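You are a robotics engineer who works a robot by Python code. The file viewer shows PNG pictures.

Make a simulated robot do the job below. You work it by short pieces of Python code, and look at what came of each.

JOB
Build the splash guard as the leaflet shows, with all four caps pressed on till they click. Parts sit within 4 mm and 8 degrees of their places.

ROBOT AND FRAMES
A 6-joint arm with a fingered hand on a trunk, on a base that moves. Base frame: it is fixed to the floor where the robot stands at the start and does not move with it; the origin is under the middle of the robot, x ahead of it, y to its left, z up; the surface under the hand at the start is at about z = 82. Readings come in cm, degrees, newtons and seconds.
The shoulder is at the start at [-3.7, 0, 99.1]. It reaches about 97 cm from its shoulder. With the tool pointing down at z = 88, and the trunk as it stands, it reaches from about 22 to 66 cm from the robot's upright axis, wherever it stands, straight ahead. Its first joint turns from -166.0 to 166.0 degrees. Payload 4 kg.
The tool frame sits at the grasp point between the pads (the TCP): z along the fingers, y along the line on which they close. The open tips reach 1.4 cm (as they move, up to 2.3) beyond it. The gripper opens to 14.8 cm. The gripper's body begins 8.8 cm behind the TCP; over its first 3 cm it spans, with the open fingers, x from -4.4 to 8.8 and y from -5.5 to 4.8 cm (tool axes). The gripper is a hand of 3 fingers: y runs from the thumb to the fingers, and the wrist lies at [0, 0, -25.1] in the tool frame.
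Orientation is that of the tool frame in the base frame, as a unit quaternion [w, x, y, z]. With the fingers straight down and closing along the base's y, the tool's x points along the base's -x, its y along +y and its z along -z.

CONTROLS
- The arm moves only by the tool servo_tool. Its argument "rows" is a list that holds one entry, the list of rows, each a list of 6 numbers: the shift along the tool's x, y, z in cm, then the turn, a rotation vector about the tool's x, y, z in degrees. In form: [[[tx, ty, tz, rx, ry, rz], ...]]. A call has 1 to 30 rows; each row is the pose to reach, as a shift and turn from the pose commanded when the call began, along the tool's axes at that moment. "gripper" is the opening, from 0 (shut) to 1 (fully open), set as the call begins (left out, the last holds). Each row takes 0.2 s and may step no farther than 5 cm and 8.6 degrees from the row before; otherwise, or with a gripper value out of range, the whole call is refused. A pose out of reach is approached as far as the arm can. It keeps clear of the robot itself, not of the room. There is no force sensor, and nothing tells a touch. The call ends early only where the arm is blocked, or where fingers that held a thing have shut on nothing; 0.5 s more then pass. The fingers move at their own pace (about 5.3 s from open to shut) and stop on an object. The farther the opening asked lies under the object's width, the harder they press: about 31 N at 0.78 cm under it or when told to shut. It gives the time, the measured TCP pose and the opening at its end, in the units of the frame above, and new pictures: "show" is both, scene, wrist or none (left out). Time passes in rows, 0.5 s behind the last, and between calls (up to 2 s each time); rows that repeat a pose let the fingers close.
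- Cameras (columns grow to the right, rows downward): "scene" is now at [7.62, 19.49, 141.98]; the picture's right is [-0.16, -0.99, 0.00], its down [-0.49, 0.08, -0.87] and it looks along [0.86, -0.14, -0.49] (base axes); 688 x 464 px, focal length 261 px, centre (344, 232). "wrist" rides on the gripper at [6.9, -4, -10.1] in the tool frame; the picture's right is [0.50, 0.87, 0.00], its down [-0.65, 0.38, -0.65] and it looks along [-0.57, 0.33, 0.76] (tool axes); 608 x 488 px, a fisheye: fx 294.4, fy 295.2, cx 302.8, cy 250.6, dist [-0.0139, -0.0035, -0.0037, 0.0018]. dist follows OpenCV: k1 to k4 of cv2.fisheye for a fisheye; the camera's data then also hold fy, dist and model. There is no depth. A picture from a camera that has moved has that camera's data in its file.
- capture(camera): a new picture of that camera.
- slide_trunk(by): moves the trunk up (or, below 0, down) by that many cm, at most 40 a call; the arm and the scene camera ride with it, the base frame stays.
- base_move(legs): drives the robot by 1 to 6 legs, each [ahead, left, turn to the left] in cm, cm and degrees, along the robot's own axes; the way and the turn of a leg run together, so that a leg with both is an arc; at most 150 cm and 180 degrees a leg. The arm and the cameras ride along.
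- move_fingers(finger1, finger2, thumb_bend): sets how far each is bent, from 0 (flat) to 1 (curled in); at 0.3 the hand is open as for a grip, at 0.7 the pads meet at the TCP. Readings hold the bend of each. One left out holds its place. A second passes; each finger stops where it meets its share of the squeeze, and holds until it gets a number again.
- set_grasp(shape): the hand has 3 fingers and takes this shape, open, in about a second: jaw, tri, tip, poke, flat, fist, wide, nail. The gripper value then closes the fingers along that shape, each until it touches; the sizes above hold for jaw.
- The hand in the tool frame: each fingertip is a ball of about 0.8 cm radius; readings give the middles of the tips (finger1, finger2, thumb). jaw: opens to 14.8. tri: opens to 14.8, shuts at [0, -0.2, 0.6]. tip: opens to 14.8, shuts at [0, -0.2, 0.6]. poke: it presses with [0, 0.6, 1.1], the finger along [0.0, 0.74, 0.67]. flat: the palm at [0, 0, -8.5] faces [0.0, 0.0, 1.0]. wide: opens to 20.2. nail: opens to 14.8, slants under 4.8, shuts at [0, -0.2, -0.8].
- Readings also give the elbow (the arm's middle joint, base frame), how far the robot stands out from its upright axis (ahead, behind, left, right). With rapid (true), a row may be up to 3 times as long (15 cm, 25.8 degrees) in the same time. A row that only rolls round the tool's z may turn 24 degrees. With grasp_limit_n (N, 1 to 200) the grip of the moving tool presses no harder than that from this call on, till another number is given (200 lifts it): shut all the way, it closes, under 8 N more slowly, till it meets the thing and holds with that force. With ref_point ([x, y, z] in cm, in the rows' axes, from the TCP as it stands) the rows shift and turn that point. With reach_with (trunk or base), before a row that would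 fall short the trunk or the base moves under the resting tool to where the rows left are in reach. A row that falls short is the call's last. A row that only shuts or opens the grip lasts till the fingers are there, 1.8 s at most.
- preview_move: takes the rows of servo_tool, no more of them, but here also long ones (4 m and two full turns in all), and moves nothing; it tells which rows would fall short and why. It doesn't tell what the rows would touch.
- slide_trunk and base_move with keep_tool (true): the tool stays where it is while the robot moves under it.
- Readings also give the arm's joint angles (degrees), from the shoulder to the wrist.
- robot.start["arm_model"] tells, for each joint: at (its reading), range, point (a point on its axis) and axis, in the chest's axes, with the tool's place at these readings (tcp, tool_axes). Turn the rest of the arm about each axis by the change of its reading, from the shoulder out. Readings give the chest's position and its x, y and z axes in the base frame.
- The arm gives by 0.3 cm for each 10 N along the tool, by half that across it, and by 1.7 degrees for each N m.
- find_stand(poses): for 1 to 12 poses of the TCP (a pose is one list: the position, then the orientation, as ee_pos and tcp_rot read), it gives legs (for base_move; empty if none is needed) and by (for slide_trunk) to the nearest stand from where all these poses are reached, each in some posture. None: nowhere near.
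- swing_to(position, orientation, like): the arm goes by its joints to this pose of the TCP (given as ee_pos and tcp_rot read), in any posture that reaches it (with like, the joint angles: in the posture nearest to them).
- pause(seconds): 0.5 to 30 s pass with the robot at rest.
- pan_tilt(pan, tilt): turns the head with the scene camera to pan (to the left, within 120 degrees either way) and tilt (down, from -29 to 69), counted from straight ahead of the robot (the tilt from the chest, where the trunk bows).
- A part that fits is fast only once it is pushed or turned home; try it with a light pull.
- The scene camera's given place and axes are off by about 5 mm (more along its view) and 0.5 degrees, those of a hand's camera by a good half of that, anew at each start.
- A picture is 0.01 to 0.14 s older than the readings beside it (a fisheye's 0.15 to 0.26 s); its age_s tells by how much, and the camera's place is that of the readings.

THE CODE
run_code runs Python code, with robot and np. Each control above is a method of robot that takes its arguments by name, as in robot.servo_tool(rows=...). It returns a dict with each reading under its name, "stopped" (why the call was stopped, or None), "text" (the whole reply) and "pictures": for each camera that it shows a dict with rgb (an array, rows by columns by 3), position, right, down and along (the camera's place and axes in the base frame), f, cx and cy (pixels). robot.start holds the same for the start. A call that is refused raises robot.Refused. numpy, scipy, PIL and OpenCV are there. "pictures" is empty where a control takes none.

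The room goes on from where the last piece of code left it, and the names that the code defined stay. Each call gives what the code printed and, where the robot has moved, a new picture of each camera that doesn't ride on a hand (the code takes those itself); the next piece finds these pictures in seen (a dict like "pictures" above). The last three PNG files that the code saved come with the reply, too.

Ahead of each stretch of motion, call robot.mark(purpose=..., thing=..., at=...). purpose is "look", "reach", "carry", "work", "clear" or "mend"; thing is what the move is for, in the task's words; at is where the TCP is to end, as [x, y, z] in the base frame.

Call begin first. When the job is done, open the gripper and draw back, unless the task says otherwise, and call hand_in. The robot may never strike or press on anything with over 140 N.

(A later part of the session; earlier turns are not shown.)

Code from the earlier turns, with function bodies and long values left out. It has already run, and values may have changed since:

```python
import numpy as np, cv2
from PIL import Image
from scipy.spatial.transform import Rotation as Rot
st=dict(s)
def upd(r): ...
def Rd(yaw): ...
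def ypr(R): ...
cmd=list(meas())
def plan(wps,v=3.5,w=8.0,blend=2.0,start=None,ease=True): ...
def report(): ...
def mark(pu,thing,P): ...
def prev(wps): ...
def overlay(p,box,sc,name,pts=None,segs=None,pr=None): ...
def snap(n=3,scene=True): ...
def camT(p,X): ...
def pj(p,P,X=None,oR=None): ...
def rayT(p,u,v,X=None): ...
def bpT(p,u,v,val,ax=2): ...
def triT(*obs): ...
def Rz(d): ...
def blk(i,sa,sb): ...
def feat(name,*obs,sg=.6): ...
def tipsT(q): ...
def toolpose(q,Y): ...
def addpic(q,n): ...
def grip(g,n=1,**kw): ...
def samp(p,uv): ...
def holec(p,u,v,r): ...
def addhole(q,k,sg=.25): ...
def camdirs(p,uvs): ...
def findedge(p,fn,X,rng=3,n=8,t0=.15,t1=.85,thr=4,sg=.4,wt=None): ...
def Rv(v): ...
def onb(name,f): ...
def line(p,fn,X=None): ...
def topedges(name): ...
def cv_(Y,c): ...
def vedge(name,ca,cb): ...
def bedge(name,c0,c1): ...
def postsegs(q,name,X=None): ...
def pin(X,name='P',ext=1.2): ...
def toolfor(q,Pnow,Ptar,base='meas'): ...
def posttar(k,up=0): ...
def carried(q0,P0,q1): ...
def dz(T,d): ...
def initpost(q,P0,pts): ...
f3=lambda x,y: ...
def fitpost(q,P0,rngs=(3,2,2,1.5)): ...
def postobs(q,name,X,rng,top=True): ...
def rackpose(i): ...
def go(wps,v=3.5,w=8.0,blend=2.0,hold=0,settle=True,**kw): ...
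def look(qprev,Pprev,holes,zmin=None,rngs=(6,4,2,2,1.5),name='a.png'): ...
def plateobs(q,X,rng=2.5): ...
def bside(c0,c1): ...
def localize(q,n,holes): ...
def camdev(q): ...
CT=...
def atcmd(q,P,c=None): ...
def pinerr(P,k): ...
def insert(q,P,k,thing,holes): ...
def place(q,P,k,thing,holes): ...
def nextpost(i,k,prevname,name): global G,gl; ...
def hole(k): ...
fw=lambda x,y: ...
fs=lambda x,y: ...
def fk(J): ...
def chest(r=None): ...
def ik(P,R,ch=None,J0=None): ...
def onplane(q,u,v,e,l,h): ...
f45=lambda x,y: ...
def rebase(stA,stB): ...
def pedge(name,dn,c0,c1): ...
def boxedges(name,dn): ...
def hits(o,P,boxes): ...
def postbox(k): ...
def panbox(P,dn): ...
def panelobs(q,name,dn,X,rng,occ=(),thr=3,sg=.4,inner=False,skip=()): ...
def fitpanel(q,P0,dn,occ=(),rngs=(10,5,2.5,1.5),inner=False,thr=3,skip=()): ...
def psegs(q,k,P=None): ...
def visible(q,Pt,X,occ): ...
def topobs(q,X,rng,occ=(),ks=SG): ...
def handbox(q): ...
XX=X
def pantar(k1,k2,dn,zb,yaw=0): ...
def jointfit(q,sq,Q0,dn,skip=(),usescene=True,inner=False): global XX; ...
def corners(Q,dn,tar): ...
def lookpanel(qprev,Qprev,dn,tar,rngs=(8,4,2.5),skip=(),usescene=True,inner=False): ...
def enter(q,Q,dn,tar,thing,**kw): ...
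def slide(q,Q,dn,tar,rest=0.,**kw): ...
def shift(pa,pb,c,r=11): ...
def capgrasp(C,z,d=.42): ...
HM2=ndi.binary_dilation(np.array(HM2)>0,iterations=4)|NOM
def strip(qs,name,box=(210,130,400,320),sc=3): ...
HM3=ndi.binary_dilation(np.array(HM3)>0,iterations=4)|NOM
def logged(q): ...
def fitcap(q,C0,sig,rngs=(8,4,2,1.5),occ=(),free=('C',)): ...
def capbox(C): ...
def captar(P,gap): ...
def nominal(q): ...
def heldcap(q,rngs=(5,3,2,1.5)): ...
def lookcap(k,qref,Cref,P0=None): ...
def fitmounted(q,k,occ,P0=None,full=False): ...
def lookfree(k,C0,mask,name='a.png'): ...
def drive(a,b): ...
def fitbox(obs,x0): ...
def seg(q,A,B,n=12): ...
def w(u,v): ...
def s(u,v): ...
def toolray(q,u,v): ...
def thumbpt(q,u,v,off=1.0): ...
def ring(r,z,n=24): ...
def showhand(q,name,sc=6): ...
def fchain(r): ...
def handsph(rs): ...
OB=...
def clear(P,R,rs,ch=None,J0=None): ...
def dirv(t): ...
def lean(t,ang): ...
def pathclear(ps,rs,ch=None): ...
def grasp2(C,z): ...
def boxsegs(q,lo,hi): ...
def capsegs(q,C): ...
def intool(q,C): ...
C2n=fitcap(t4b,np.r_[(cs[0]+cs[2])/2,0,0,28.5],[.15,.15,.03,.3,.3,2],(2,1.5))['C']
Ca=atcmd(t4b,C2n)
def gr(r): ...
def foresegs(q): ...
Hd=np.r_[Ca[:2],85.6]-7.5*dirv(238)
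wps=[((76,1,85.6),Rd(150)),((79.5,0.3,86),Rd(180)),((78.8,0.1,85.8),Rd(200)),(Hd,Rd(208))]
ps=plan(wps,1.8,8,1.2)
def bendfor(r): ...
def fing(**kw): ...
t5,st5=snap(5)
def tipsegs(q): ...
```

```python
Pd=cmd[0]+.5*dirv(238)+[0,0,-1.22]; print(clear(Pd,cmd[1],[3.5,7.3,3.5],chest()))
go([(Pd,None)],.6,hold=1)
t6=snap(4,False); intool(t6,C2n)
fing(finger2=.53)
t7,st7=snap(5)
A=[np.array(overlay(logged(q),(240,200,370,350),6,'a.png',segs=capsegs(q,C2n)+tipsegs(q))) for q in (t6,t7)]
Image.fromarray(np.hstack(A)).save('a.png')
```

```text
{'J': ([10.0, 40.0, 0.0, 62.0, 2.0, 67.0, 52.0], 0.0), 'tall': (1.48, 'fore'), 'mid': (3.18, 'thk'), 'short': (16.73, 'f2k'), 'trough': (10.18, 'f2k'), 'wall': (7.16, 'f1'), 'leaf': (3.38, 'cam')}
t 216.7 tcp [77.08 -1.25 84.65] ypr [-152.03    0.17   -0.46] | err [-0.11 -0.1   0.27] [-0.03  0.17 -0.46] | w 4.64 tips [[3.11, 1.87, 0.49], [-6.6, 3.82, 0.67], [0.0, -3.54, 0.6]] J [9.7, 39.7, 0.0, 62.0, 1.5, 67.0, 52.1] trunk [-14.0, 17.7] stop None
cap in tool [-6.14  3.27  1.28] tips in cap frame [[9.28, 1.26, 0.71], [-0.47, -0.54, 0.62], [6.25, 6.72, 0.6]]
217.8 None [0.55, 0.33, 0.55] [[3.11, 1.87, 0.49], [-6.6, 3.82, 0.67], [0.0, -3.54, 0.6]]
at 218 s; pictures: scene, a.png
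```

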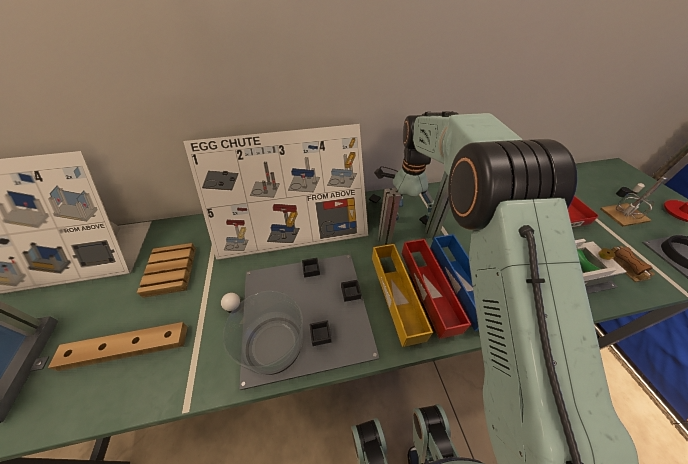

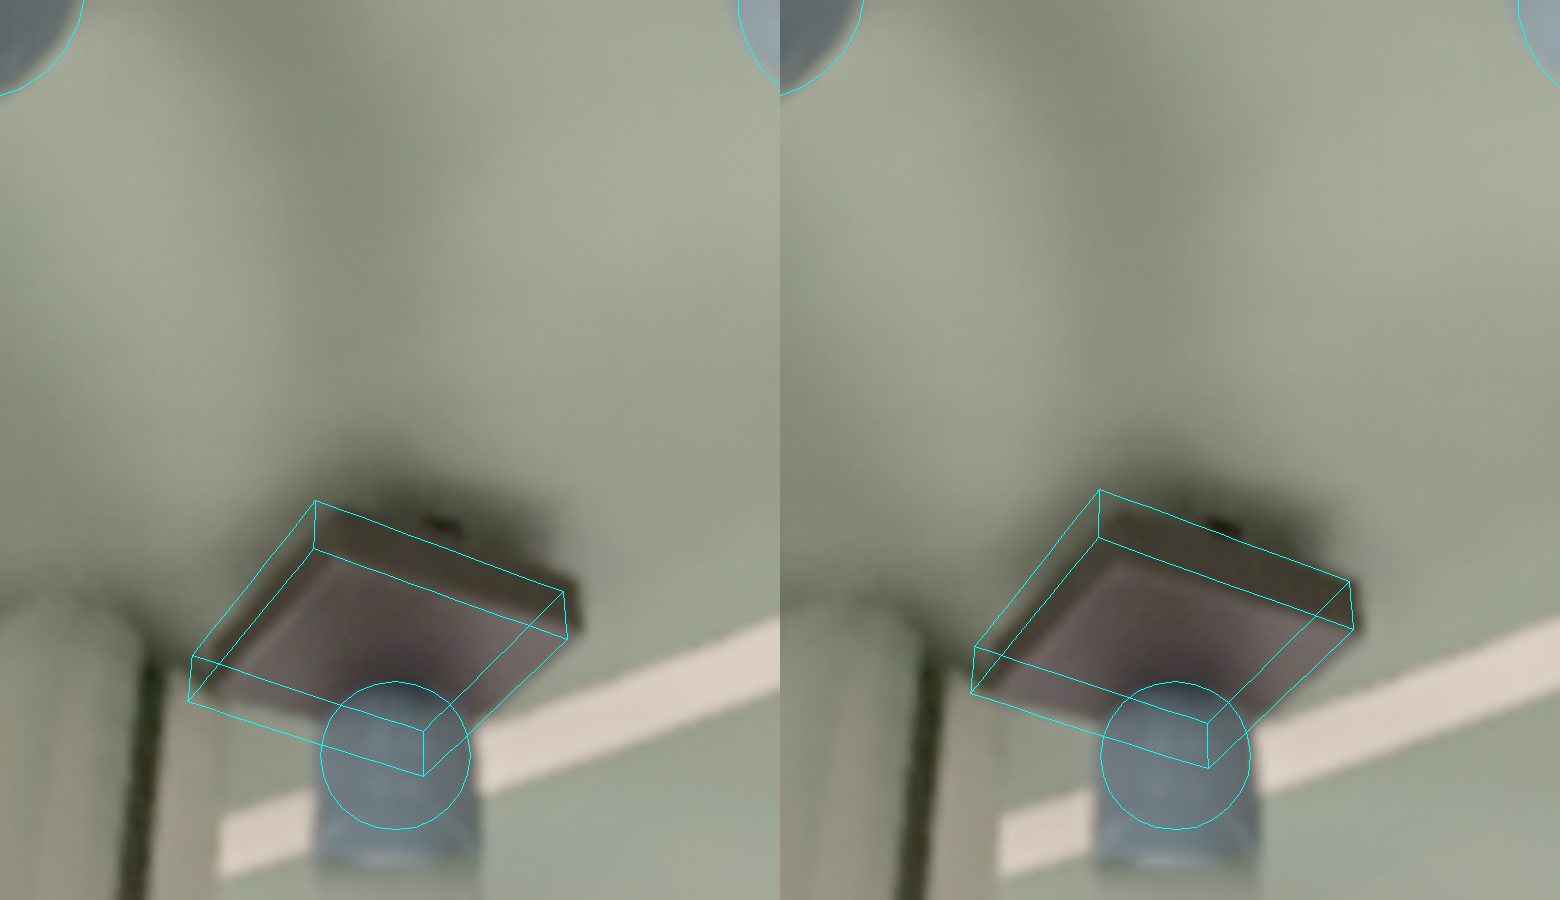

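```python
t8,st8=snap(5); print(t8['st']['time_s'],t8['st']['fingertips'],t8['st']['bend']); r=robot.capture(camera='wrist'); print(r['text']); report()
A=[np.array(overlay(logged(q),(240,200,370,350),6,'a.png',segs=capsegs(q,C2n)+tipsegs(q))) for q in (t7,t8)]
Image.fromarray(np.hstack(A)).save('a.png')
```

```text
217.8 [[3.11, 1.87, 0.49], [-6.6, 3.82, 0.67], [0.0, -3.54, 0.6]] [0.55, 0.33, 0.55]
taken
t 217.8 tcp [77.06 -1.27 84.61] ypr [-152.03    0.17   -0.46] | err [-0.12 -0.12  0.23] [-0.03  0.17 -0.46] | w 4.64 tips [[3.11, 1.87, 0.49], [-6.6, 3.82, 0.67], [0.0, -3.54, 0.6]] J [9.7, 39.7, 0.0, 62.1, 1.5, 67.0, 52.1] trunk [-14.0, 17.7] stop None
at 218 s; pictures: a.png
```

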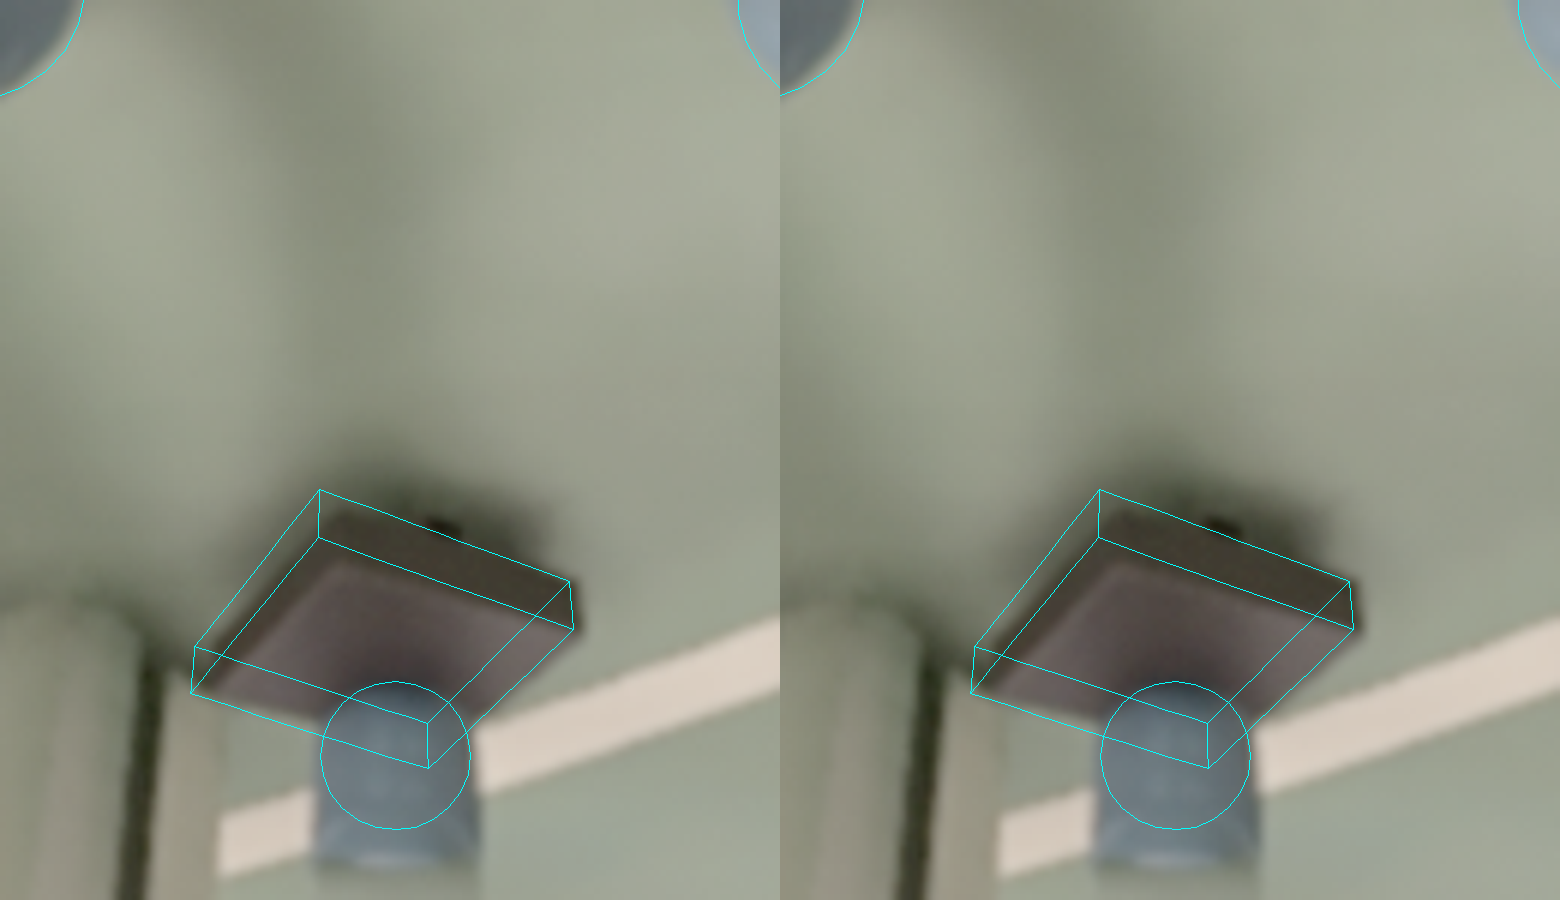

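```python
go([(cmd[0]+1.1*dirv(58)+[0,0,.04],None)],.4,hold=1,settle=False,grasp_limit_n=60)
t9,st9=snap(5)
A=[np.array(overlay(logged(q),(240,200,370,350),6,'a.png',segs=capsegs(q,C2n)+tipsegs(q))) for q in (t8,t9)]
Image.fromarray(np.hstack(A)).save('a.png')
```

```text
t 219.2 tcp [77.74 -0.23 84.69] ypr [-152.03    0.06   -0.41] | err [-0.03 -0.02  0.27] [-0.03  0.06 -0.41] | w 4.64 tips [[3.11, 1.87, 0.49], [-6.46, 3.67, 0.41], [0.0, -3.54, 0.6]] J [8.8, 40.4, 0.0, 60.7, 1.5, 67.5, 53.0] trunk [-14.0, 17.7] stop None
at 219 s; pictures: scene, a.png
```

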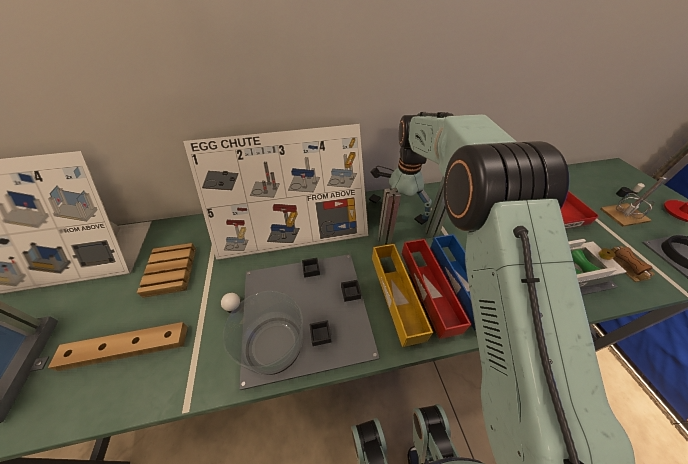

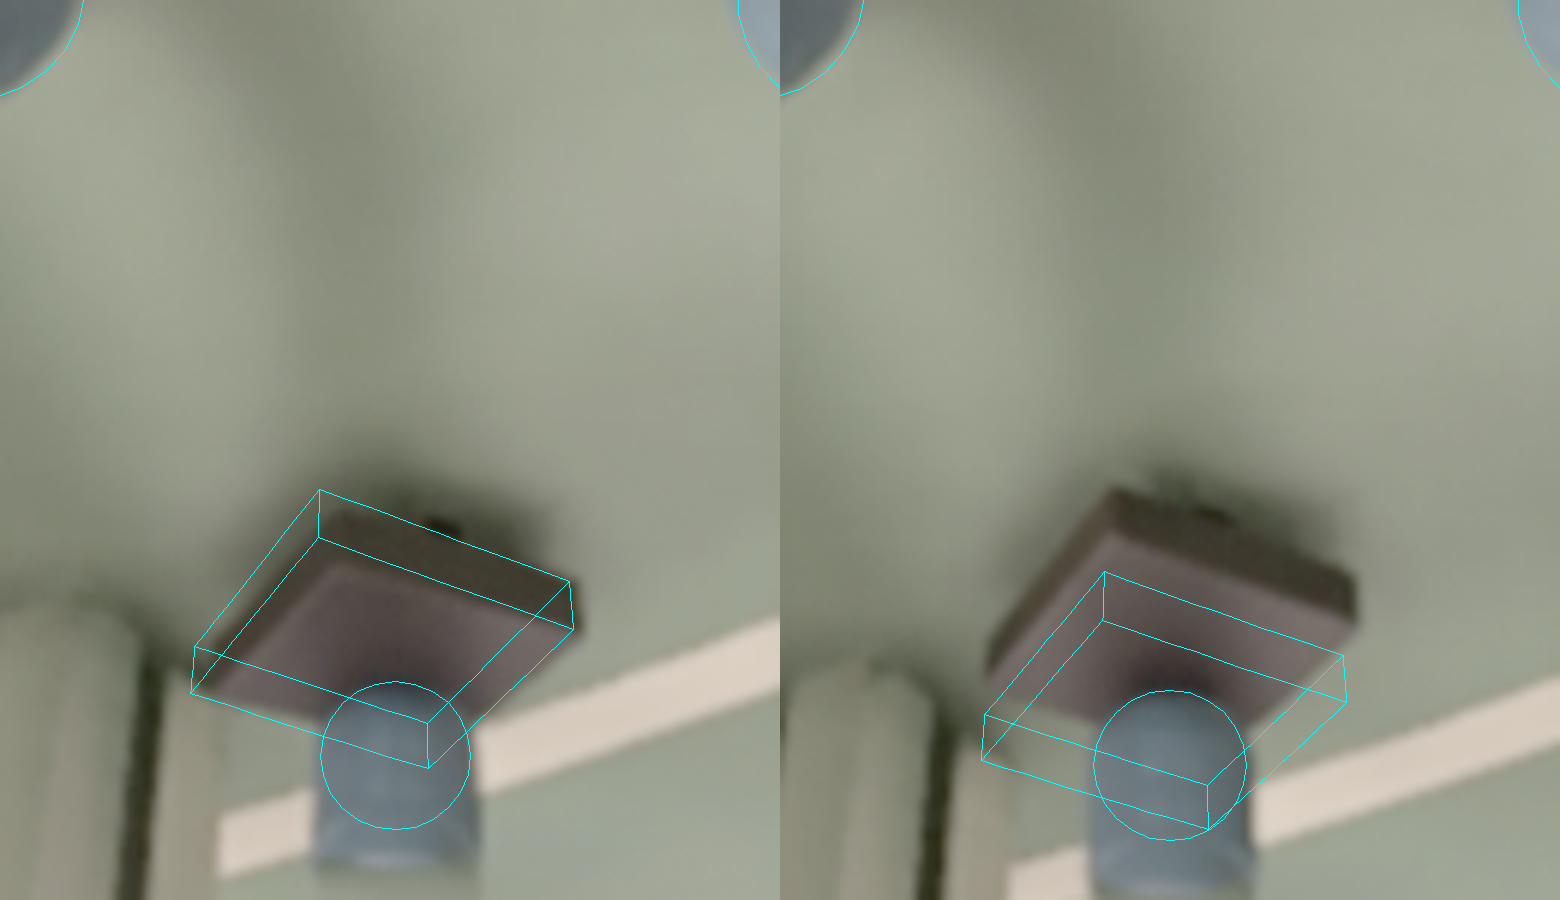

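```python
fing(finger2=.6); report()
t10,st10=snap(5)
A=[np.array(overlay(logged(q),(240,200,370,350),6,'a.png',segs=capsegs(q,C2n)+tipsegs(q))) for q in (t9,t10)]
Image.fromarray(np.hstack(A)).save('a.png')
```

```text
220.7 None [0.55, 0.61, 0.55] [[3.11, 1.87, 0.49], [-2.3, 1.51, 0.2], [0.0, -3.54, 0.6]]
t 220.7 tcp [77.75 -0.21 84.68] ypr [-152.03   -0.04   -0.36] | err [-0.02  0.01  0.26] [-0.03 -0.04 -0.36] | w 4.67 tips [[3.11, 1.87, 0.49], [-2.3, 1.51, 0.2], [0.0, -3.54, 0.6]] J [8.8, 40.4, 0.0, 60.7, 1.7, 67.5, 52.9] trunk [-14.0, 17.7] stop None
at 221 s; pictures: scene, a.png
```

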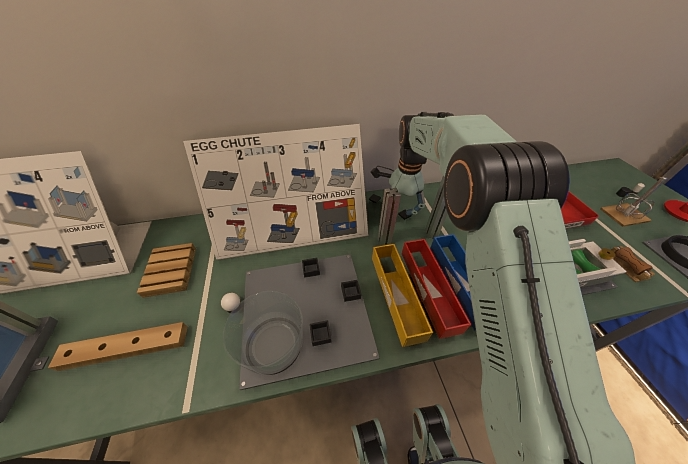

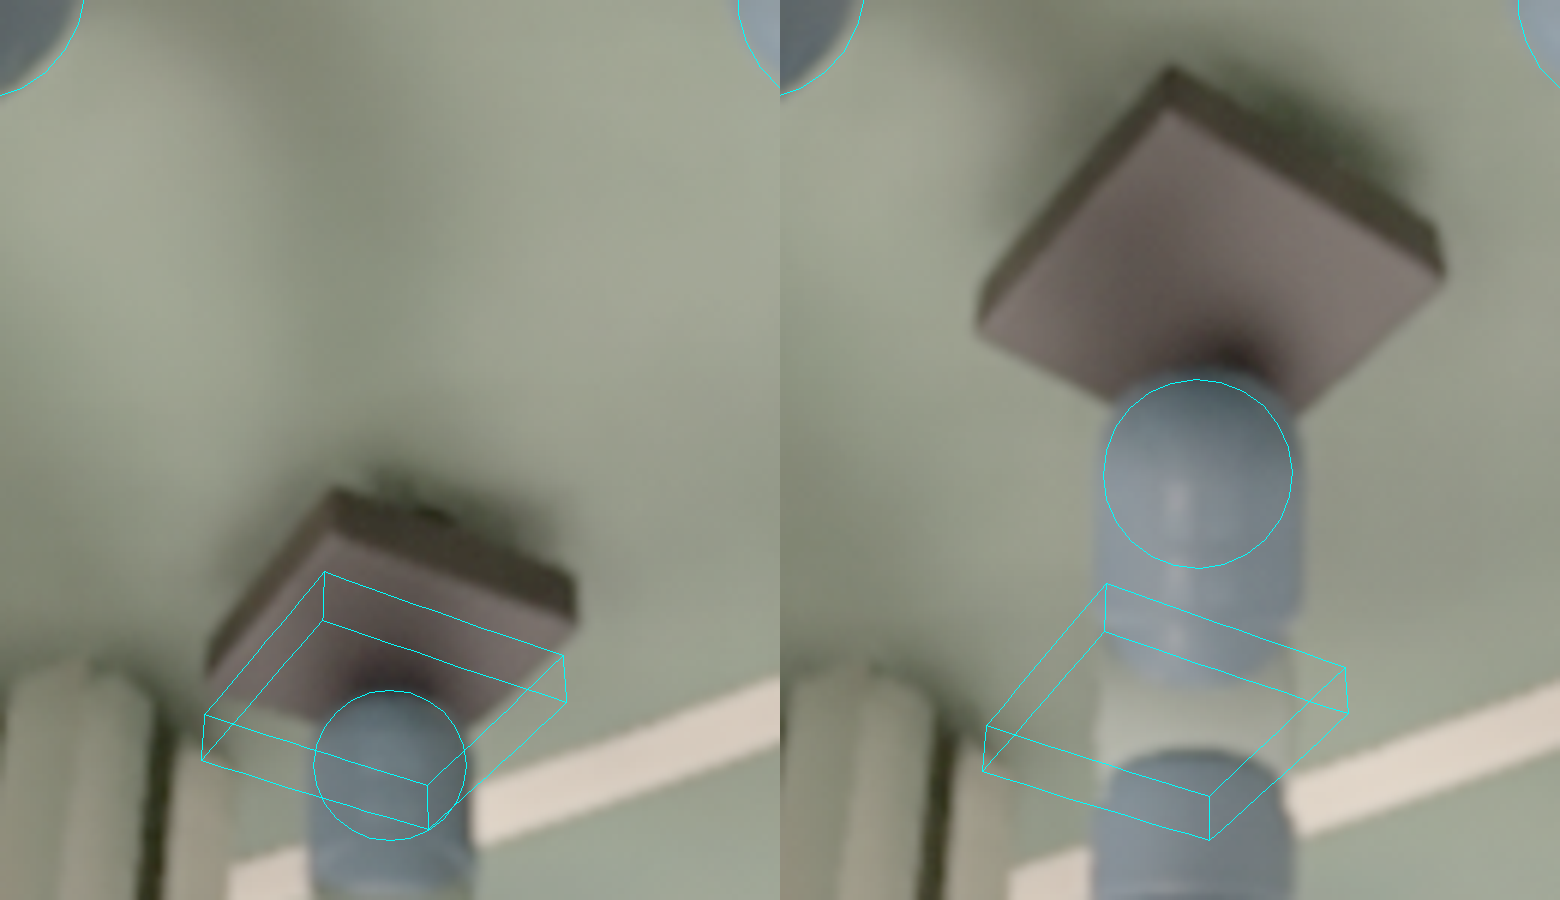

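```python
t10['mask']=HM3
cs=[bpT(t10,240+(u-780)/6,200+v/6,83.25) for u,v in((978,330),(1168,108),(1447,277))]; print(cs)
e=cs[1]-cs[0]; y0=np.degrees(np.arctan2(e[1],e[0]))%90
C2m=fitcap(t10,np.r_[(cs[0]+cs[2])/2,0,0,y0],[.2,.2,.05,2,2,3],(3,2,1.5))['C']; Ca=atcmd(t10,C2m); print(Ca); intool(t10,C2m)
for d in(0,.7):
  for tl in(0,2):
    P=np.r_[Ca[:2],83.45]+d*dirv(65)+.3*dirv(Ca[5]-90); print(d,tl,P,clear(P,lean(75,tl)@Rd(Ca[5]+180),3.5,chest()))
print(clear(cmd[0]+.7*dirv(65),cmd[1],3.5,chest()))
```

```text
[array([75.11, -1.03, 83.25]), array([77.69,  0.06, 83.25]), array([78.79, -2.61, 83.25])]
rms [None, 0.63, 0.89]
  C [76.88 -1.93 83.15  0.65 -1.92 23.06] +- [0.02 0.03 0.05 0.59 0.59 0.39]
[77.04 -1.85 83.19  0.68 -1.85 23.02]
cap in tool [-1.41  1.11  1.23] tips in cap frame [[4.59, -0.37, 0.58], [-0.81, -0.47, 1.06], [1.02, 4.75, 0.57]]
0 0 [77.16 -2.13 83.45] {'J': ([11.0, 41.0, 0.0, 62.0, 2.0, 66.0, 56.0], 0.0), 'tall': (0.09, 'fore'), 'mid': (3.92, 'thk'), 'short': (16.95, 'f2'), 'trough': (10.12, 'f2k'), 'wall': (7.21, 'cam'), 'leaf': (4.78, 'cam')}
0 2 [77.16 -2.13 83.45] {'J': ([10.0, 41.0, 0.0, 62.0, -0.0, 66.0, 58.0], 0.0), 'tall': (0.79, 'fore'), 'mid': (3.88, 'thk'), 'short': (17.09, 'f2'), 'trough': (10.16, 'f2k'), 'wall': (7.11, 'cam'), 'leaf': (4.41, 'cam')}
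0.7 0 [77.46 -1.5  83.45] {'J': ([10.0, 41.0, 0.0, 61.0, 2.0, 66.0, 56.0], 0.0), 'tall': (1.12, 'fore'), 'mid': (3.89, 'thk'), 'short': (17.62, 'f2'), 'trough': (10.42, 'f2k'), 'wall': (6.92, 'cam'), 'leaf': (4.14, 'cam')}
0.7 2 [77.46 -1.5  83.45] {'J': ([9.0, 41.0, 0.0, 61.0, -0.0, 67.0, 58.0], 0.0), 'tall': (1.85, 'fore'), 'mid': (3.88, 'thk'), 'short': (17.76, 'f2'), 'trough': (10.46, 'f2k'), 'wall': (6.82, 'cam'), 'leaf': (3.78, 'cam')}
{'J': ([8.0, 41.0, 0.0, 59.0, 2.0, 68.0, 53.0], 0.0), 'tall': (3.23, 'fore'), 'mid': (3.7, 'thk'), 'short': (19.53, 'f2k'), 'trough': (11.48, 'f2k'), 'wall': (6.29, 'f1'), 'leaf': (1.81, 'cam')}
at 221 s; pictures: none, as the robot has not moved
```

```python
P1=cmd[0]+.9*dirv(60); print(clear(P1,cmd[1],3.5,chest()))
go([(P1,None),(P1+[0,0,1.1],None)],.45,blend=.1,hold=1,settle=False)
t11,st11=snap(5); t11['mask']=HM3
C0=C2m.copy(); C0[:3]+=.9*dirv(60); C0[2]=83.25; C0[3:5]=0
C2m2=fitcap(t11,C0,[.4,.4,.06,.3,.3,5],(8,5,3,2,1.5))['C']; Ca=atcmd(t11,C2m2); print(Ca); intool(t11,C2m2)
overlay(logged(t11),(240,180,370,310),7,'a.png',pts=t11['_cp'],segs=capsegs(t11,C2m2)+tipsegs(t11))
```

```text
{'J': ([8.0, 41.0, 0.0, 59.0, 2.0, 68.0, 54.0], 0.0), 'tall': (3.23, 'fore'), 'mid': (3.86, 'thk'), 'short': (19.73, 'f2k'), 'trough': (11.64, 'f2k'), 'wall': (6.13, 'f1'), 'leaf': (1.67, 'cam')}
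t 222.5 tcp [78.1   0.52 85.59] ypr [-152.14   -0.1     0.05] | err [-0.12 -0.05  0.07] [-0.14 -0.1   0.05] | w 4.67 tips [[3.11, 1.87, 0.49], [-1.52, 1.15, 0.05], [0.0, -3.54, 0.6]] J [8.2, 40.4, 0.0, 58.9, 1.8, 69.2, 53.5] trunk [-14.0, 17.7] stop None
rms [None, 0.87, 0.67]
  C [77.41 -1.65 83.31  0.02 -0.19 22.43] +- [0.02 0.03 0.05 0.28 0.33 0.46]
[77.58 -1.47 83.23  0.02 -0.   22.44]
cap in tool [-1.51  1.49  2.29] tips in cap frame [[4.64, 0.07, 1.8], [-0.04, 0.34, 2.24], [1.02, 5.16, 1.68]]
at 223 s; pictures: scene, a.png
```

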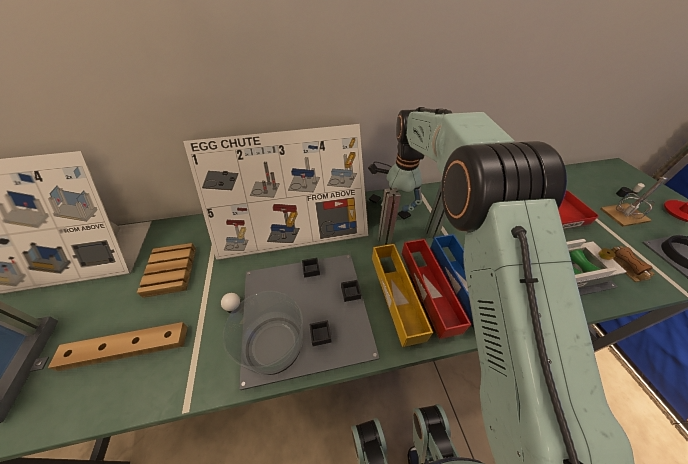

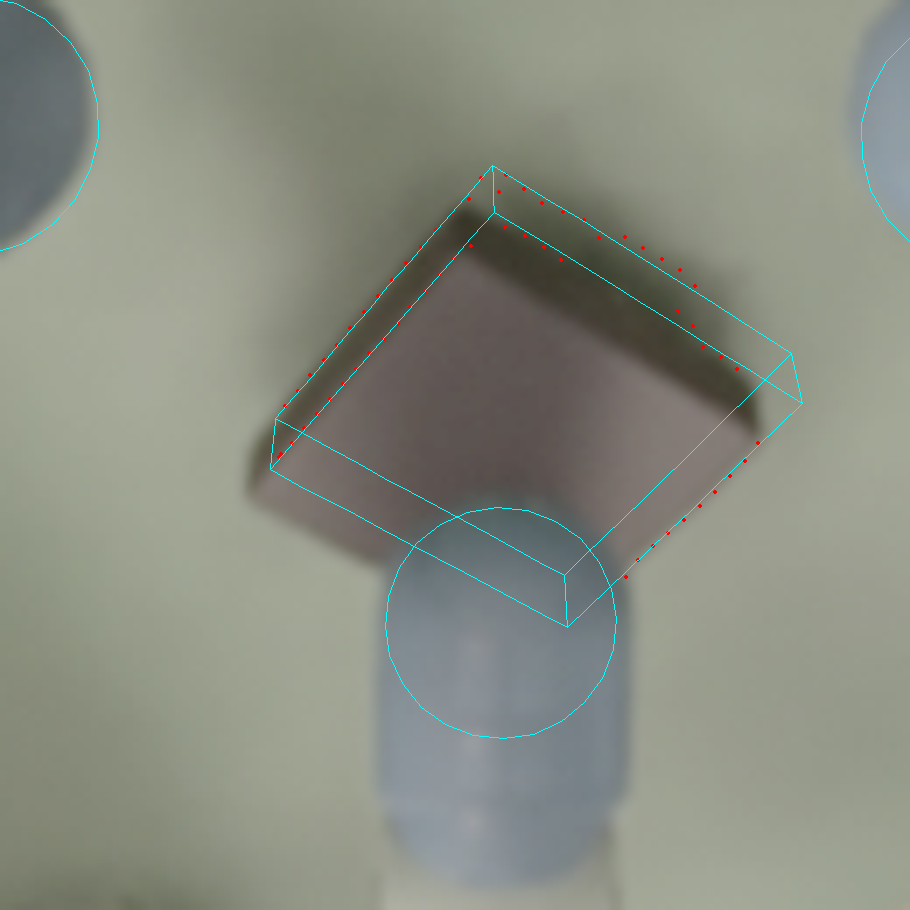

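```python
def cap3pts(q,uvs,z=83.25):
    cs=[bpT(q,u,v,z) for u,v in uvs]; e=cs[2]-cs[0]; return np.r_[(cs[0]+cs[2])/2,0,0,(np.degrees(np.arctan2(e[1],e[0]))+45)%90]
C0=cap3pts(t11,[(240+u/7,180+v/7) for u,v in((247,497),(466,257),(762,440))]); print(C0)
C2m2=fitcap(t11,C0,[.2,.2,.05,.3,.3,3],(2,1.5))['C']; Ca=atcmd(t11,C2m2); print(Ca)
overlay(logged(t11),(240,180,370,310),7,'a.png',pts=t11['_cp'],segs=capsegs(t11,C2m2)+tipsegs(t11))
for off in(-.3,.3):
  for tl in(2,3,4):
    P=np.r_[Ca[:2],83.45]+off*dirv(Ca[5]+90); print(off,tl,P,clear(P,lean(90,tl)@Rd(Ca[5]+180),3.5,chest()))
```

```text
[77.01 -1.84 83.25  0.    0.   21.38]
rms [None, 0.56, 0.49]
  C [77.02 -1.81 83.29 -0.1  -0.25 22.2 ] +- [0.02 0.03 0.04 0.28 0.33 0.39]
[77.19 -1.63 83.22 -0.09 -0.06 22.21]
-0.3 2 [77.31 -1.91 83.45] {'J': ([10.0, 41.0, 0.0, 62.0, -0.0, 66.0, 59.0], 0.0), 'tall': (0.78, 'fore'), 'mid': (3.92, 'thk'), 'short': (17.33, 'f2'), 'trough': (10.2, 'f2k'), 'wall': (6.97, 'cam'), 'leaf': (4.25, 'cam')}
-0.3 3 [77.31 -1.91 83.45] {'J': ([9.0, 41.0, 0.0, 62.0, -1.0, 65.0, 59.0], 0.0), 'tall': (1.55, 'fore'), 'mid': (3.89, 'thk'), 'short': (17.39, 'f2'), 'trough': (10.2, 'f2k'), 'wall': (6.97, 'cam'), 'leaf': (4.06, 'cam')}
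-0.3 4 [77.31 -1.91 83.45] {'J': ([9.0, 40.0, 0.0, 63.0, -2.0, 65.0, 60.0], 0.0), 'tall': (1.86, 'fore'), 'mid': (3.86, 'thk'), 'short': (17.45, 'f2'), 'trough': (10.2, 'f2k'), 'wall': (6.97, 'cam'), 'leaf': (3.88, 'cam')}
0.3 2 [77.08 -1.35 83.45] {'J': ([9.0, 40.0, 0.0, 63.0, -0.0, 65.0, 59.0], 0.0), 'tall': (1.7, 'f2k'), 'mid': (3.5, 'thk'), 'short': (17.61, 'f2'), 'trough': (9.97, 'f2k'), 'wall': (7.19, 'cam'), 'leaf': (3.7, 'cam')}
0.3 3 [77.08 -1.35 83.45] {'J': ([9.0, 40.0, 0.0, 63.0, -1.0, 65.0, 60.0], 0.0), 'tall': (1.7, 'f2k'), 'mid': (3.48, 'thk'), 'short': (17.67, 'f2'), 'trough': (9.97, 'f2k'), 'wall': (7.19, 'cam'), 'leaf': (3.51, 'cam')}
0.3 4 [77.08 -1.35 83.45] {'J': ([8.0, 40.0, 0.0, 64.0, -3.0, 65.0, 61.0], 0.0), 'tall': (1.7, 'f2k'), 'mid': (3.46, 'thk'), 'short': (17.74, 'f2'), 'trough': (9.97, 'f2k'), 'wall': (7.19, 'cam'), 'leaf': (3.32, 'cam')}
at 223 s; pictures: a.png
```

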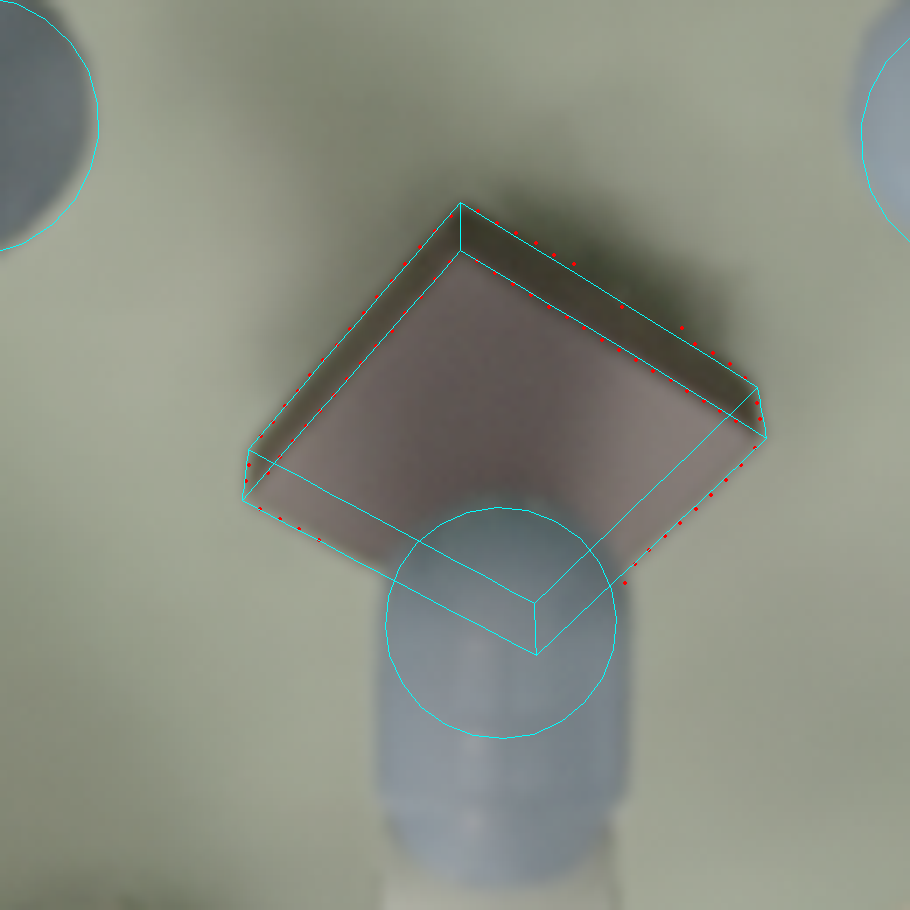

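```python
G2=(np.r_[Ca[:2]+[-.03,-.05],83.47],lean(90,2.5)@Rd(Ca[5]+180)); print(clear(*G2,3.5,chest()))
mark('reach','second cap',G2[0])
go([(G2[0]+[0,0,1.7],G2[1])],.7,2,gripper=.37,grasp_limit_n=10)
if np.hypot(*st['fingertips'][1][:2])>3.2:
    go([G2],.8,hold=1)
t12,st12=snap(5); t12['mask']=HM2
C2g=fitcap(t12,C2m2,[.3,.3,.1,.3,.3,3],(4,2,1.5))['C']; intool(t12,C2g)
overlay(t12,(0,0,608,488),2,'a.png',segs=boxsegs(t12,*OB['tall'])+boxsegs(t12,*OB['mid'])+capsegs(t12,C2g)+tipsegs(t12))
```

```text
{'J': ([9.0, 40.0, 0.0, 63.0, -1.0, 65.0, 59.0], 0.0), 'tall': (1.78, 'f2k'), 'mid': (3.68, 'thk'), 'short': (17.44, 'f2'), 'trough': (10.05, 'f2k'), 'wall': (7.11, 'cam'), 'leaf': (3.93, 'cam')}
t 224.0 tcp [77.04 -1.73 85.31] ypr [-157.41    0.07   -2.26] | err [-0.13 -0.05  0.14] [0.38 0.07 0.24] | w 5.59 tips [[3.11, 1.87, 0.49], [-3.03, 1.92, 0.54], [0.0, -3.54, 0.6]] J [9.4, 39.1, 0.0, 62.1, -0.5, 67.1, 58.7] trunk [-14.0, 17.7] stop None
t 225.5 tcp [77.05 -1.71 83.55] ypr [-157.76   -0.22   -2.38] | err [-0.12 -0.02  0.08] [ 0.03 -0.22  0.12] | w 5.59 tips [[3.11, 1.87, 0.49], [-3.03, 1.92, 0.54], [-0.06, -3.53, 0.55]] J [9.3, 39.9, 0.0, 63.3, -0.5, 64.8, 59.0] trunk [-14.0, 17.7] stop None
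rms [None, 0.52, 0.65]
  C [77.03 -1.63 83.23 -0.07 -0.68 22.41] +- [0.01 0.02 0.03 0.26 0.31 0.25]
cap in tool [ 0.07 -0.11  0.35] tips in cap frame [[3.03, -1.99, -0.14], [-3.11, -2.02, -0.05], [-0.12, 3.41, -0.32]]
at 226 s; pictures: scene, a.png
```

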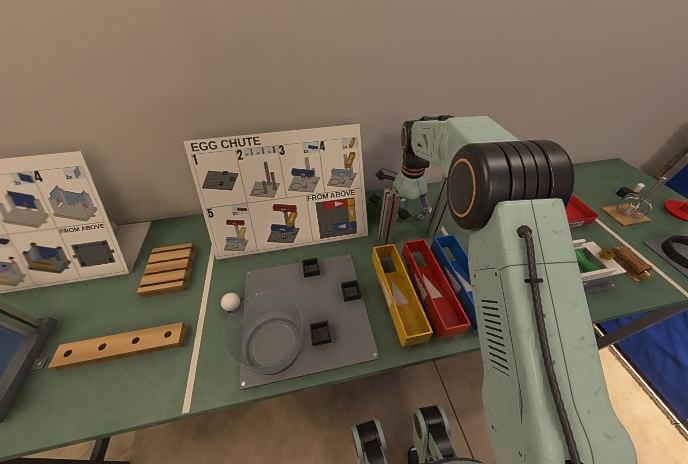

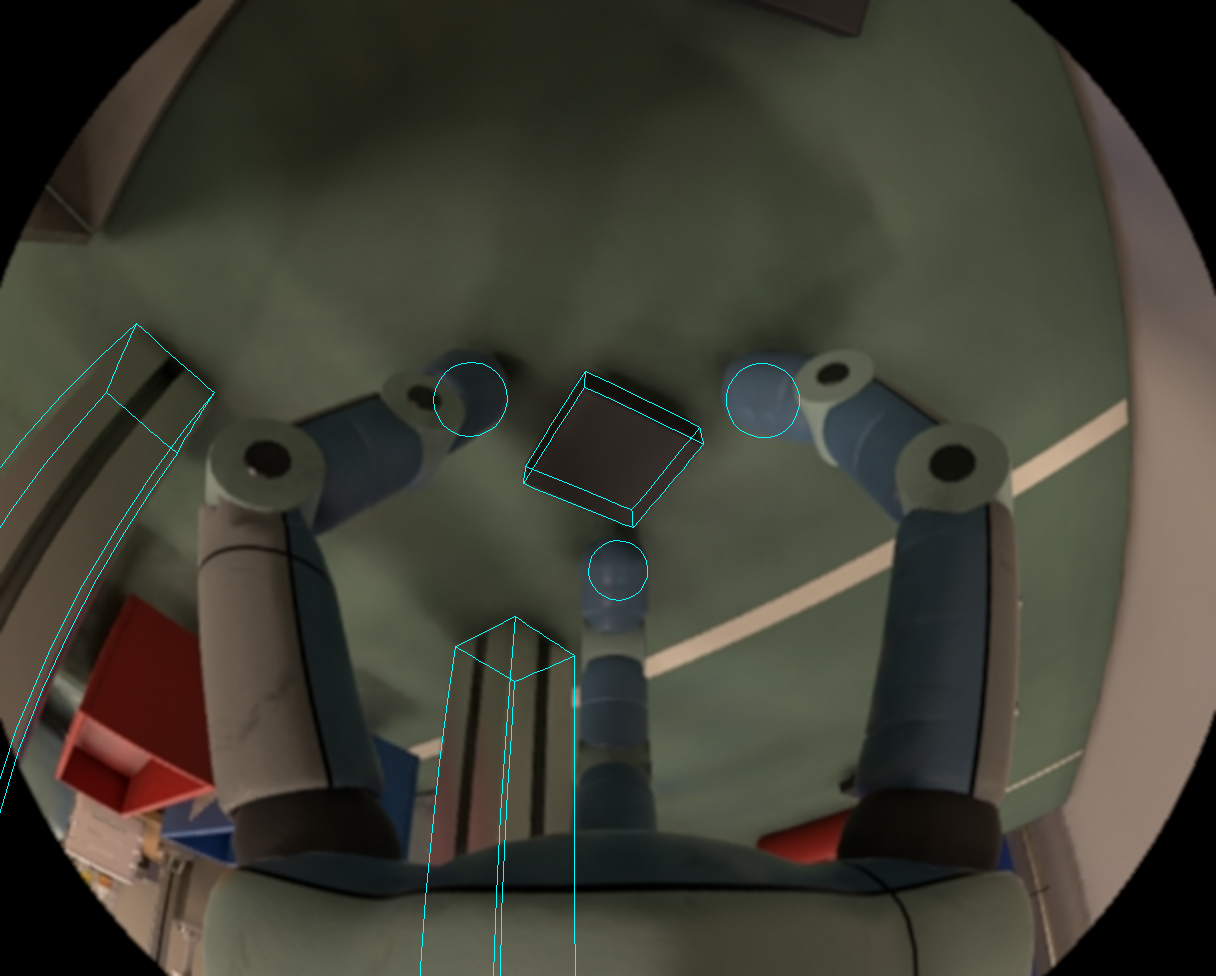

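```python
grip(0,grasp_limit_n=10)
mark('carry','second cap',np.r_[XX['TBR'][:2],99.2])
P1=cmd[0].copy()
go([(P1+[0,0,1],None),(P1+[.3,.6,3],None)],.8,blend=.5,hold=1,settle=False)
t13,st13=snap(6); t13['mask']=HM3
C13=fitcap(t13,carried(t12,C2g,t13),[.3,.3,.07,1.5,1.5,4],(5,3,2,1.5))['C']; intool(t13,C13); print(carried(t12,C2g,t13))
overlay(logged(t13),(235,155,385,305),6,'a.png',pts=t13['_cp'],segs=capsegs(t13,C13)+tipsegs(t13))
```

```text
t 227.3 tcp [77.04 -1.79 83.47] ypr [-157.76   -0.27   -2.49] | err [-0.13 -0.1   0.  ] [ 0.03 -0.27  0.01] | w 3.26 tips [[2.1, 1.02, 0.59], [-2.0, 1.06, 0.48], [0.03, -2.17, 0.52]] J [9.3, 39.9, 0.0, 63.4, -0.5, 64.7, 59.1] trunk [-14.0, 17.7] stop None
t 228.8 tcp [77.39 -1.04 86.66] ypr [-157.76   -0.27   -2.49] | err [-0.07  0.04  0.19] [ 0.03 -0.27  0.01] | w 3.26 tips [[1.99, 1.08, 0.57], [-2.0, 1.06, 0.48], [0.03, -2.17, 0.52]] J [8.8, 38.6, 0.0, 60.7, -0.6, 68.7, 59.6] trunk [-14.0, 17.7] stop None
rms [None, 0.43, 0.53]
  C [77.31 -1.17 86.29  0.85 -0.68 22.5 ] +- [0.02 0.03 0.04 0.63 0.49 0.36]
cap in tool [-0.01 -0.05  0.26] tips in cap frame [[1.99, -1.16, -0.3], [-2.0, -1.12, -0.11], [0.04, 2.1, -0.37]]
[77.36 -1.1  86.2  -0.14 -0.7  22.51]
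at 229 s; pictures: scene, a.png
```

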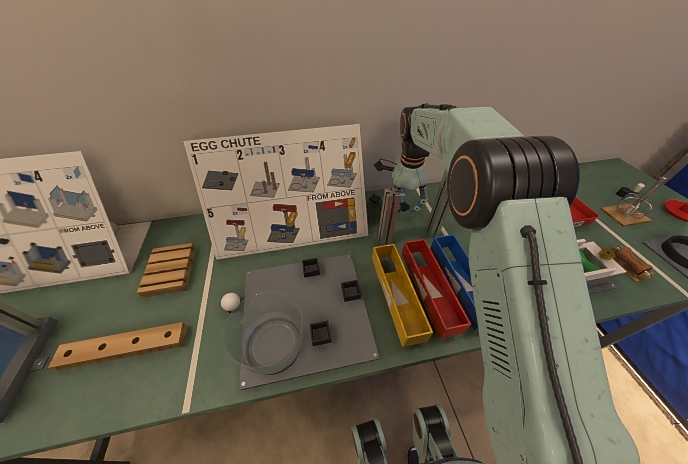

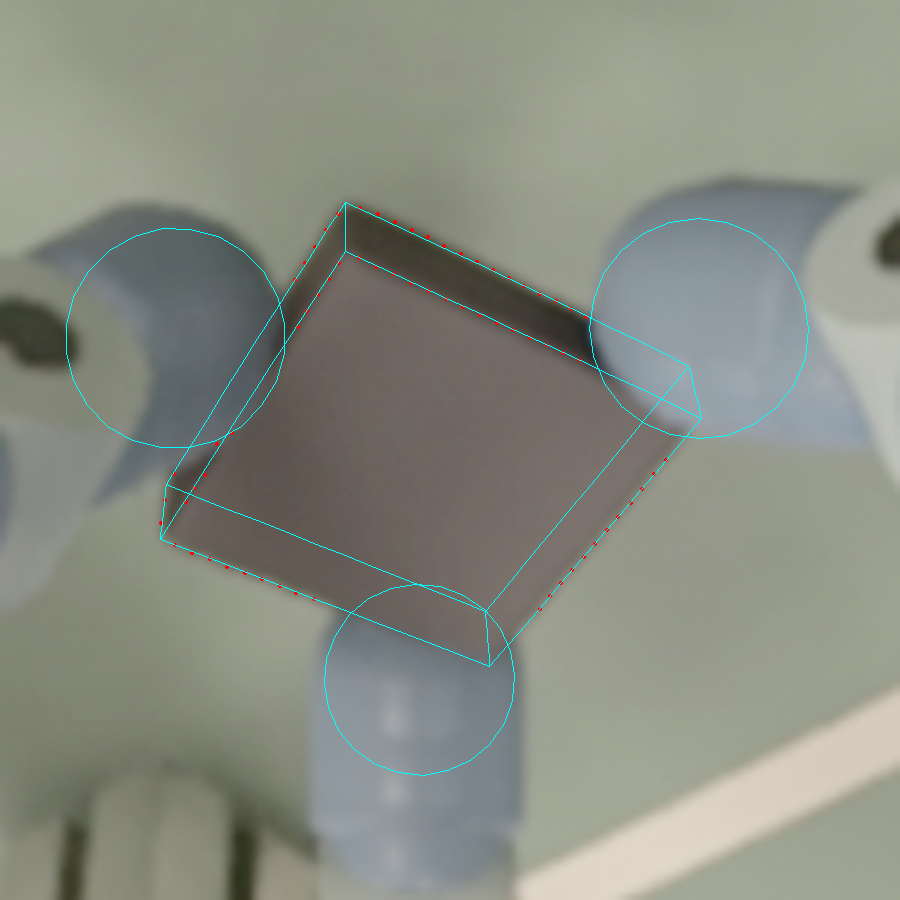

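```python
Cref2=C13.copy(); Cref2[3:5]=[.3,-.3]; qref2=t13
TB=toolfor(t13,atcmd(t13,Cref2),captar(XX['TBR'],1.0),'cmd'); print(TB[0],ypr(TB[1]))
for sb in(45,52,58):
    E=TB[0]-[19-16.9,sb-9.4,0]; E[2]=108
    wps=[((77.6,0,96),None),((76.5,.5,110.5),Rd(-150)),((68,22,111),Rd(-125)),(E,TB[1])]
    pathclear(plan(wps,3.5,8,3),2.5); prev(wps+[(E-[0,0,9],TB[1])])
```

```text
[ 58.18  88.89 100.17] [-179.84    0.98   -2.54]
25 rows {'tall': (2.37, 'f2k', 0), 'mid': (3.97, 'thk', 2), 'short': (18.68, 'f2', 0), 'trough': (11.08, 'f2k', 0), 'wall': (6.72, 'cam', 2), 'leaf': (2.48, 'cam', 2)} J [-52.0, 39.0, 0.0, 32.0, -10.0, 105.0, 139.0] ikerr 0.34
Traceback (most recent call last):
  File "code116", line 7, in <module>
    pathclear(plan(wps,3.5,8,3),2.5); prev(wps+[(E-[0,0,9],TB[1])])
                                      ~~~~^^^^^^^^^^^^^^^^^^^^^^^^^
  File "code10", line 45, in prev
    print(robot.preview_move(rows=[rows_of(ps)])['text'])
                                   ~~~~~~~^^^^
  File "code10", line 30, in rows_of
    return [[float(x) for x in np.r_[R0.T@(P-P0),np.degrees(Rot.from_matrix(R0.T@R).as_rotvec())]] for P,R in ps]
                                                                            ~~~~^~
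ValueError: matmul: Input operand 1 does not have enough dimensions (has 0, gufunc core with signature (n?,k),(k,m?)->(n?,m?) requires 1)
at 229 s; pictures: none, as the robot has not moved
```

```python
def rot90(C,k): return np.r_[C[:3],np.degrees(Rot.from_matrix(Rv(C[3:6])@Rz(90*k)).as_rotvec())]
Cref2=rot90(Cref2,-1); print(Cref2)
TB=toolfor(t13,atcmd(t13,Cref2),captar(XX['TBR'],1.0),'cmd'); print(TB[0],ypr(TB[1]))
for sb in(50,56,62):
    E=TB[0]-[19-16.9,sb-9.4,0]; E[2]=107
    wps=[((77.6,0,96),cmd[1]),((75.5,.5,110),Rd(-150)),((66,22,110),Rd(-125)),(E,TB[1])]
    pathclear(plan(wps,3.5,8,3),2.5); prev(wps+[(E-[0,0,8],TB[1])])
```

```text
[ 77.31  -1.17  86.29   0.45   0.   -67.5 ]
[ 58.21  88.94 100.17] [-89.88  -2.54  -0.98]
23 rows {'tall': (2.05, 'f2k', 4), 'mid': (3.94, 'thk', 2), 'short': (18.68, 'f2', 0), 'trough': (11.09, 'f2k', 0), 'wall': (6.74, 'cam', 1), 'leaf': (2.47, 'cam', 2)} J [-49.0, 24.0, 0.0, 59.0, -11.0, 88.0, 48.0] ikerr 0.0
every row is in reach
fingertips at the last pose, as now bent (base frame): [[71.7, 25.4, 98.4], [70.2, 21.7, 98.6], [67.9, 24.8, 98.4]]
22 rows {'tall': (2.1, 'f2k', 4), 'mid': (3.95, 'thk', 2), 'short': (18.68, 'f2', 0), 'trough': (11.07, 'f2k', 0), 'wall': (6.73, 'cam', 2), 'leaf': (2.49, 'cam', 2)} J [-44.0, 16.0, 0.0, 71.0, -11.0, 84.0, 45.0] ikerr 0.0
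every row is in reach
fingertips at the last pose, as now bent (base frame): [[69.5, 19.8, 98.4], [68.0, 16.1, 98.6], [65.6, 19.2, 98.4]]
20 rows {'tall': (2.06, 'f2k', 4), 'mid': (3.95, 'thk', 2), 'short': (18.68, 'f2', 0), 'trough': (11.08, 'f2k', 0), 'wall': (6.74, 'cam', 1), 'leaf': (2.47, 'cam', 2)} J [-39.0, 9.0, 0.0, 80.0, -10.0, 80.0, 39.0] ikerr 0.0
every row is in reach
fingertips at the last pose, as now bent (base frame): [[67.2, 14.2, 98.4], [65.7, 10.5, 98.6], [63.4, 13.6, 98.4]]
at 229 s; pictures: scene
```

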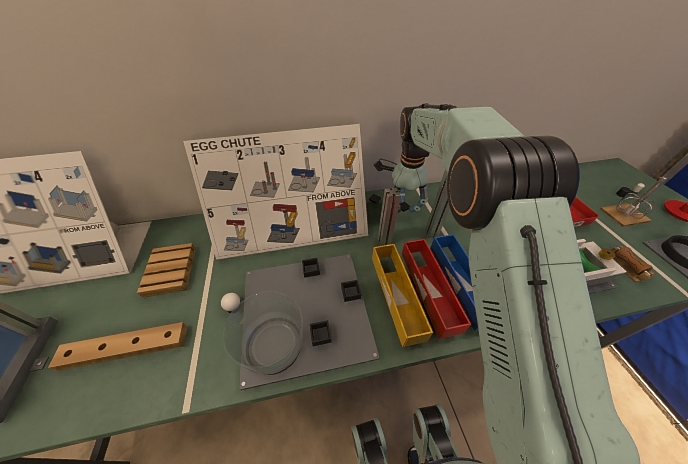

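```python
wps=[((77.8,0,96),cmd[1]),((76.3,.8,110),Rd(-150)),((66,20,110),Rd(-125)),(E,TB[1])]
pathclear(plan(wps,3.5,8,3),2.5)
go(wps,3.5,8,3,settle=False)
t14,st14=snap(3)
if st['grip_width']>2.8 and not st['stopped']:
    drive(19,62)
t15,st15=snap(6); t15['mask']=HM3
overlay(st14,(330,130,540,280),5,'b.png',segs=boxsegs(st14,*OB['tall'])+boxsegs(st14,*OB['mid']))
overlay(t15,(0,0,608,488),2,'a.png',segs=capsegs(t15,carried(qref2,Cref2,t15))+psegs(t15,'BR',XX['TBR']))
```

```text
20 rows {'tall': (2.41, 'f2k', 0), 'mid': (4.06, 'thk', 0), 'short': (18.7, 'f2', 0), 'trough': (11.12, 'f2k', 0), 'wall': (6.56, 'cam', 2), 'leaf': (2.44, 'cam', 2)} J [-39.0, 9.0, 0.0, 80.0, -10.0, 80.0, 39.0] ikerr 0.0
t 233.3 tcp [ 55.98  36.14 106.7 ] ypr [-89.98  -2.63  -1.22] | err [-0.13 -0.21 -0.3 ] [-0.1  -0.09 -0.25] | w 3.13 tips [[2.04, 0.97, 0.54], [-2.05, 1.0, 0.54], [0.03, -2.17, 0.52]] J [-38.5, 8.7, 0.0, 81.0, -9.9, 80.0, 39.7] trunk [-14.0, 17.7] stop None
Traceback (most recent call last):
  File "code118", line 7, in <module>
    drive(19,62)
    ~~~~~^^^^^^^
  File "code87", line 4, in drive
    st0=dict(st); r=upd(robot.base_move(legs=[leg_to(a,b,-21.6)])); print(r['stopped'],ab([*st['robot x, y, heading'][:2],0]),st['robot x, y, heading'][2]); rebase(st0,st); return r
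                                              ~~~~~~^^^^^^^^^^^
  File "code7", line 8, in leg_to
    x,y,h=st['robot x, y, heading']; T=W(a,b,0)[:2]-np.array([x,y]); h0=np.radians(h); dt=np.radians(hd-h)
                                       ~~~~~~~~~~~~^~~~~~~~~~~~~~~~
ValueError: operands could not be broadcast together with shapes (2,900,780,3) (2,)
at 233 s; pictures: scene
```

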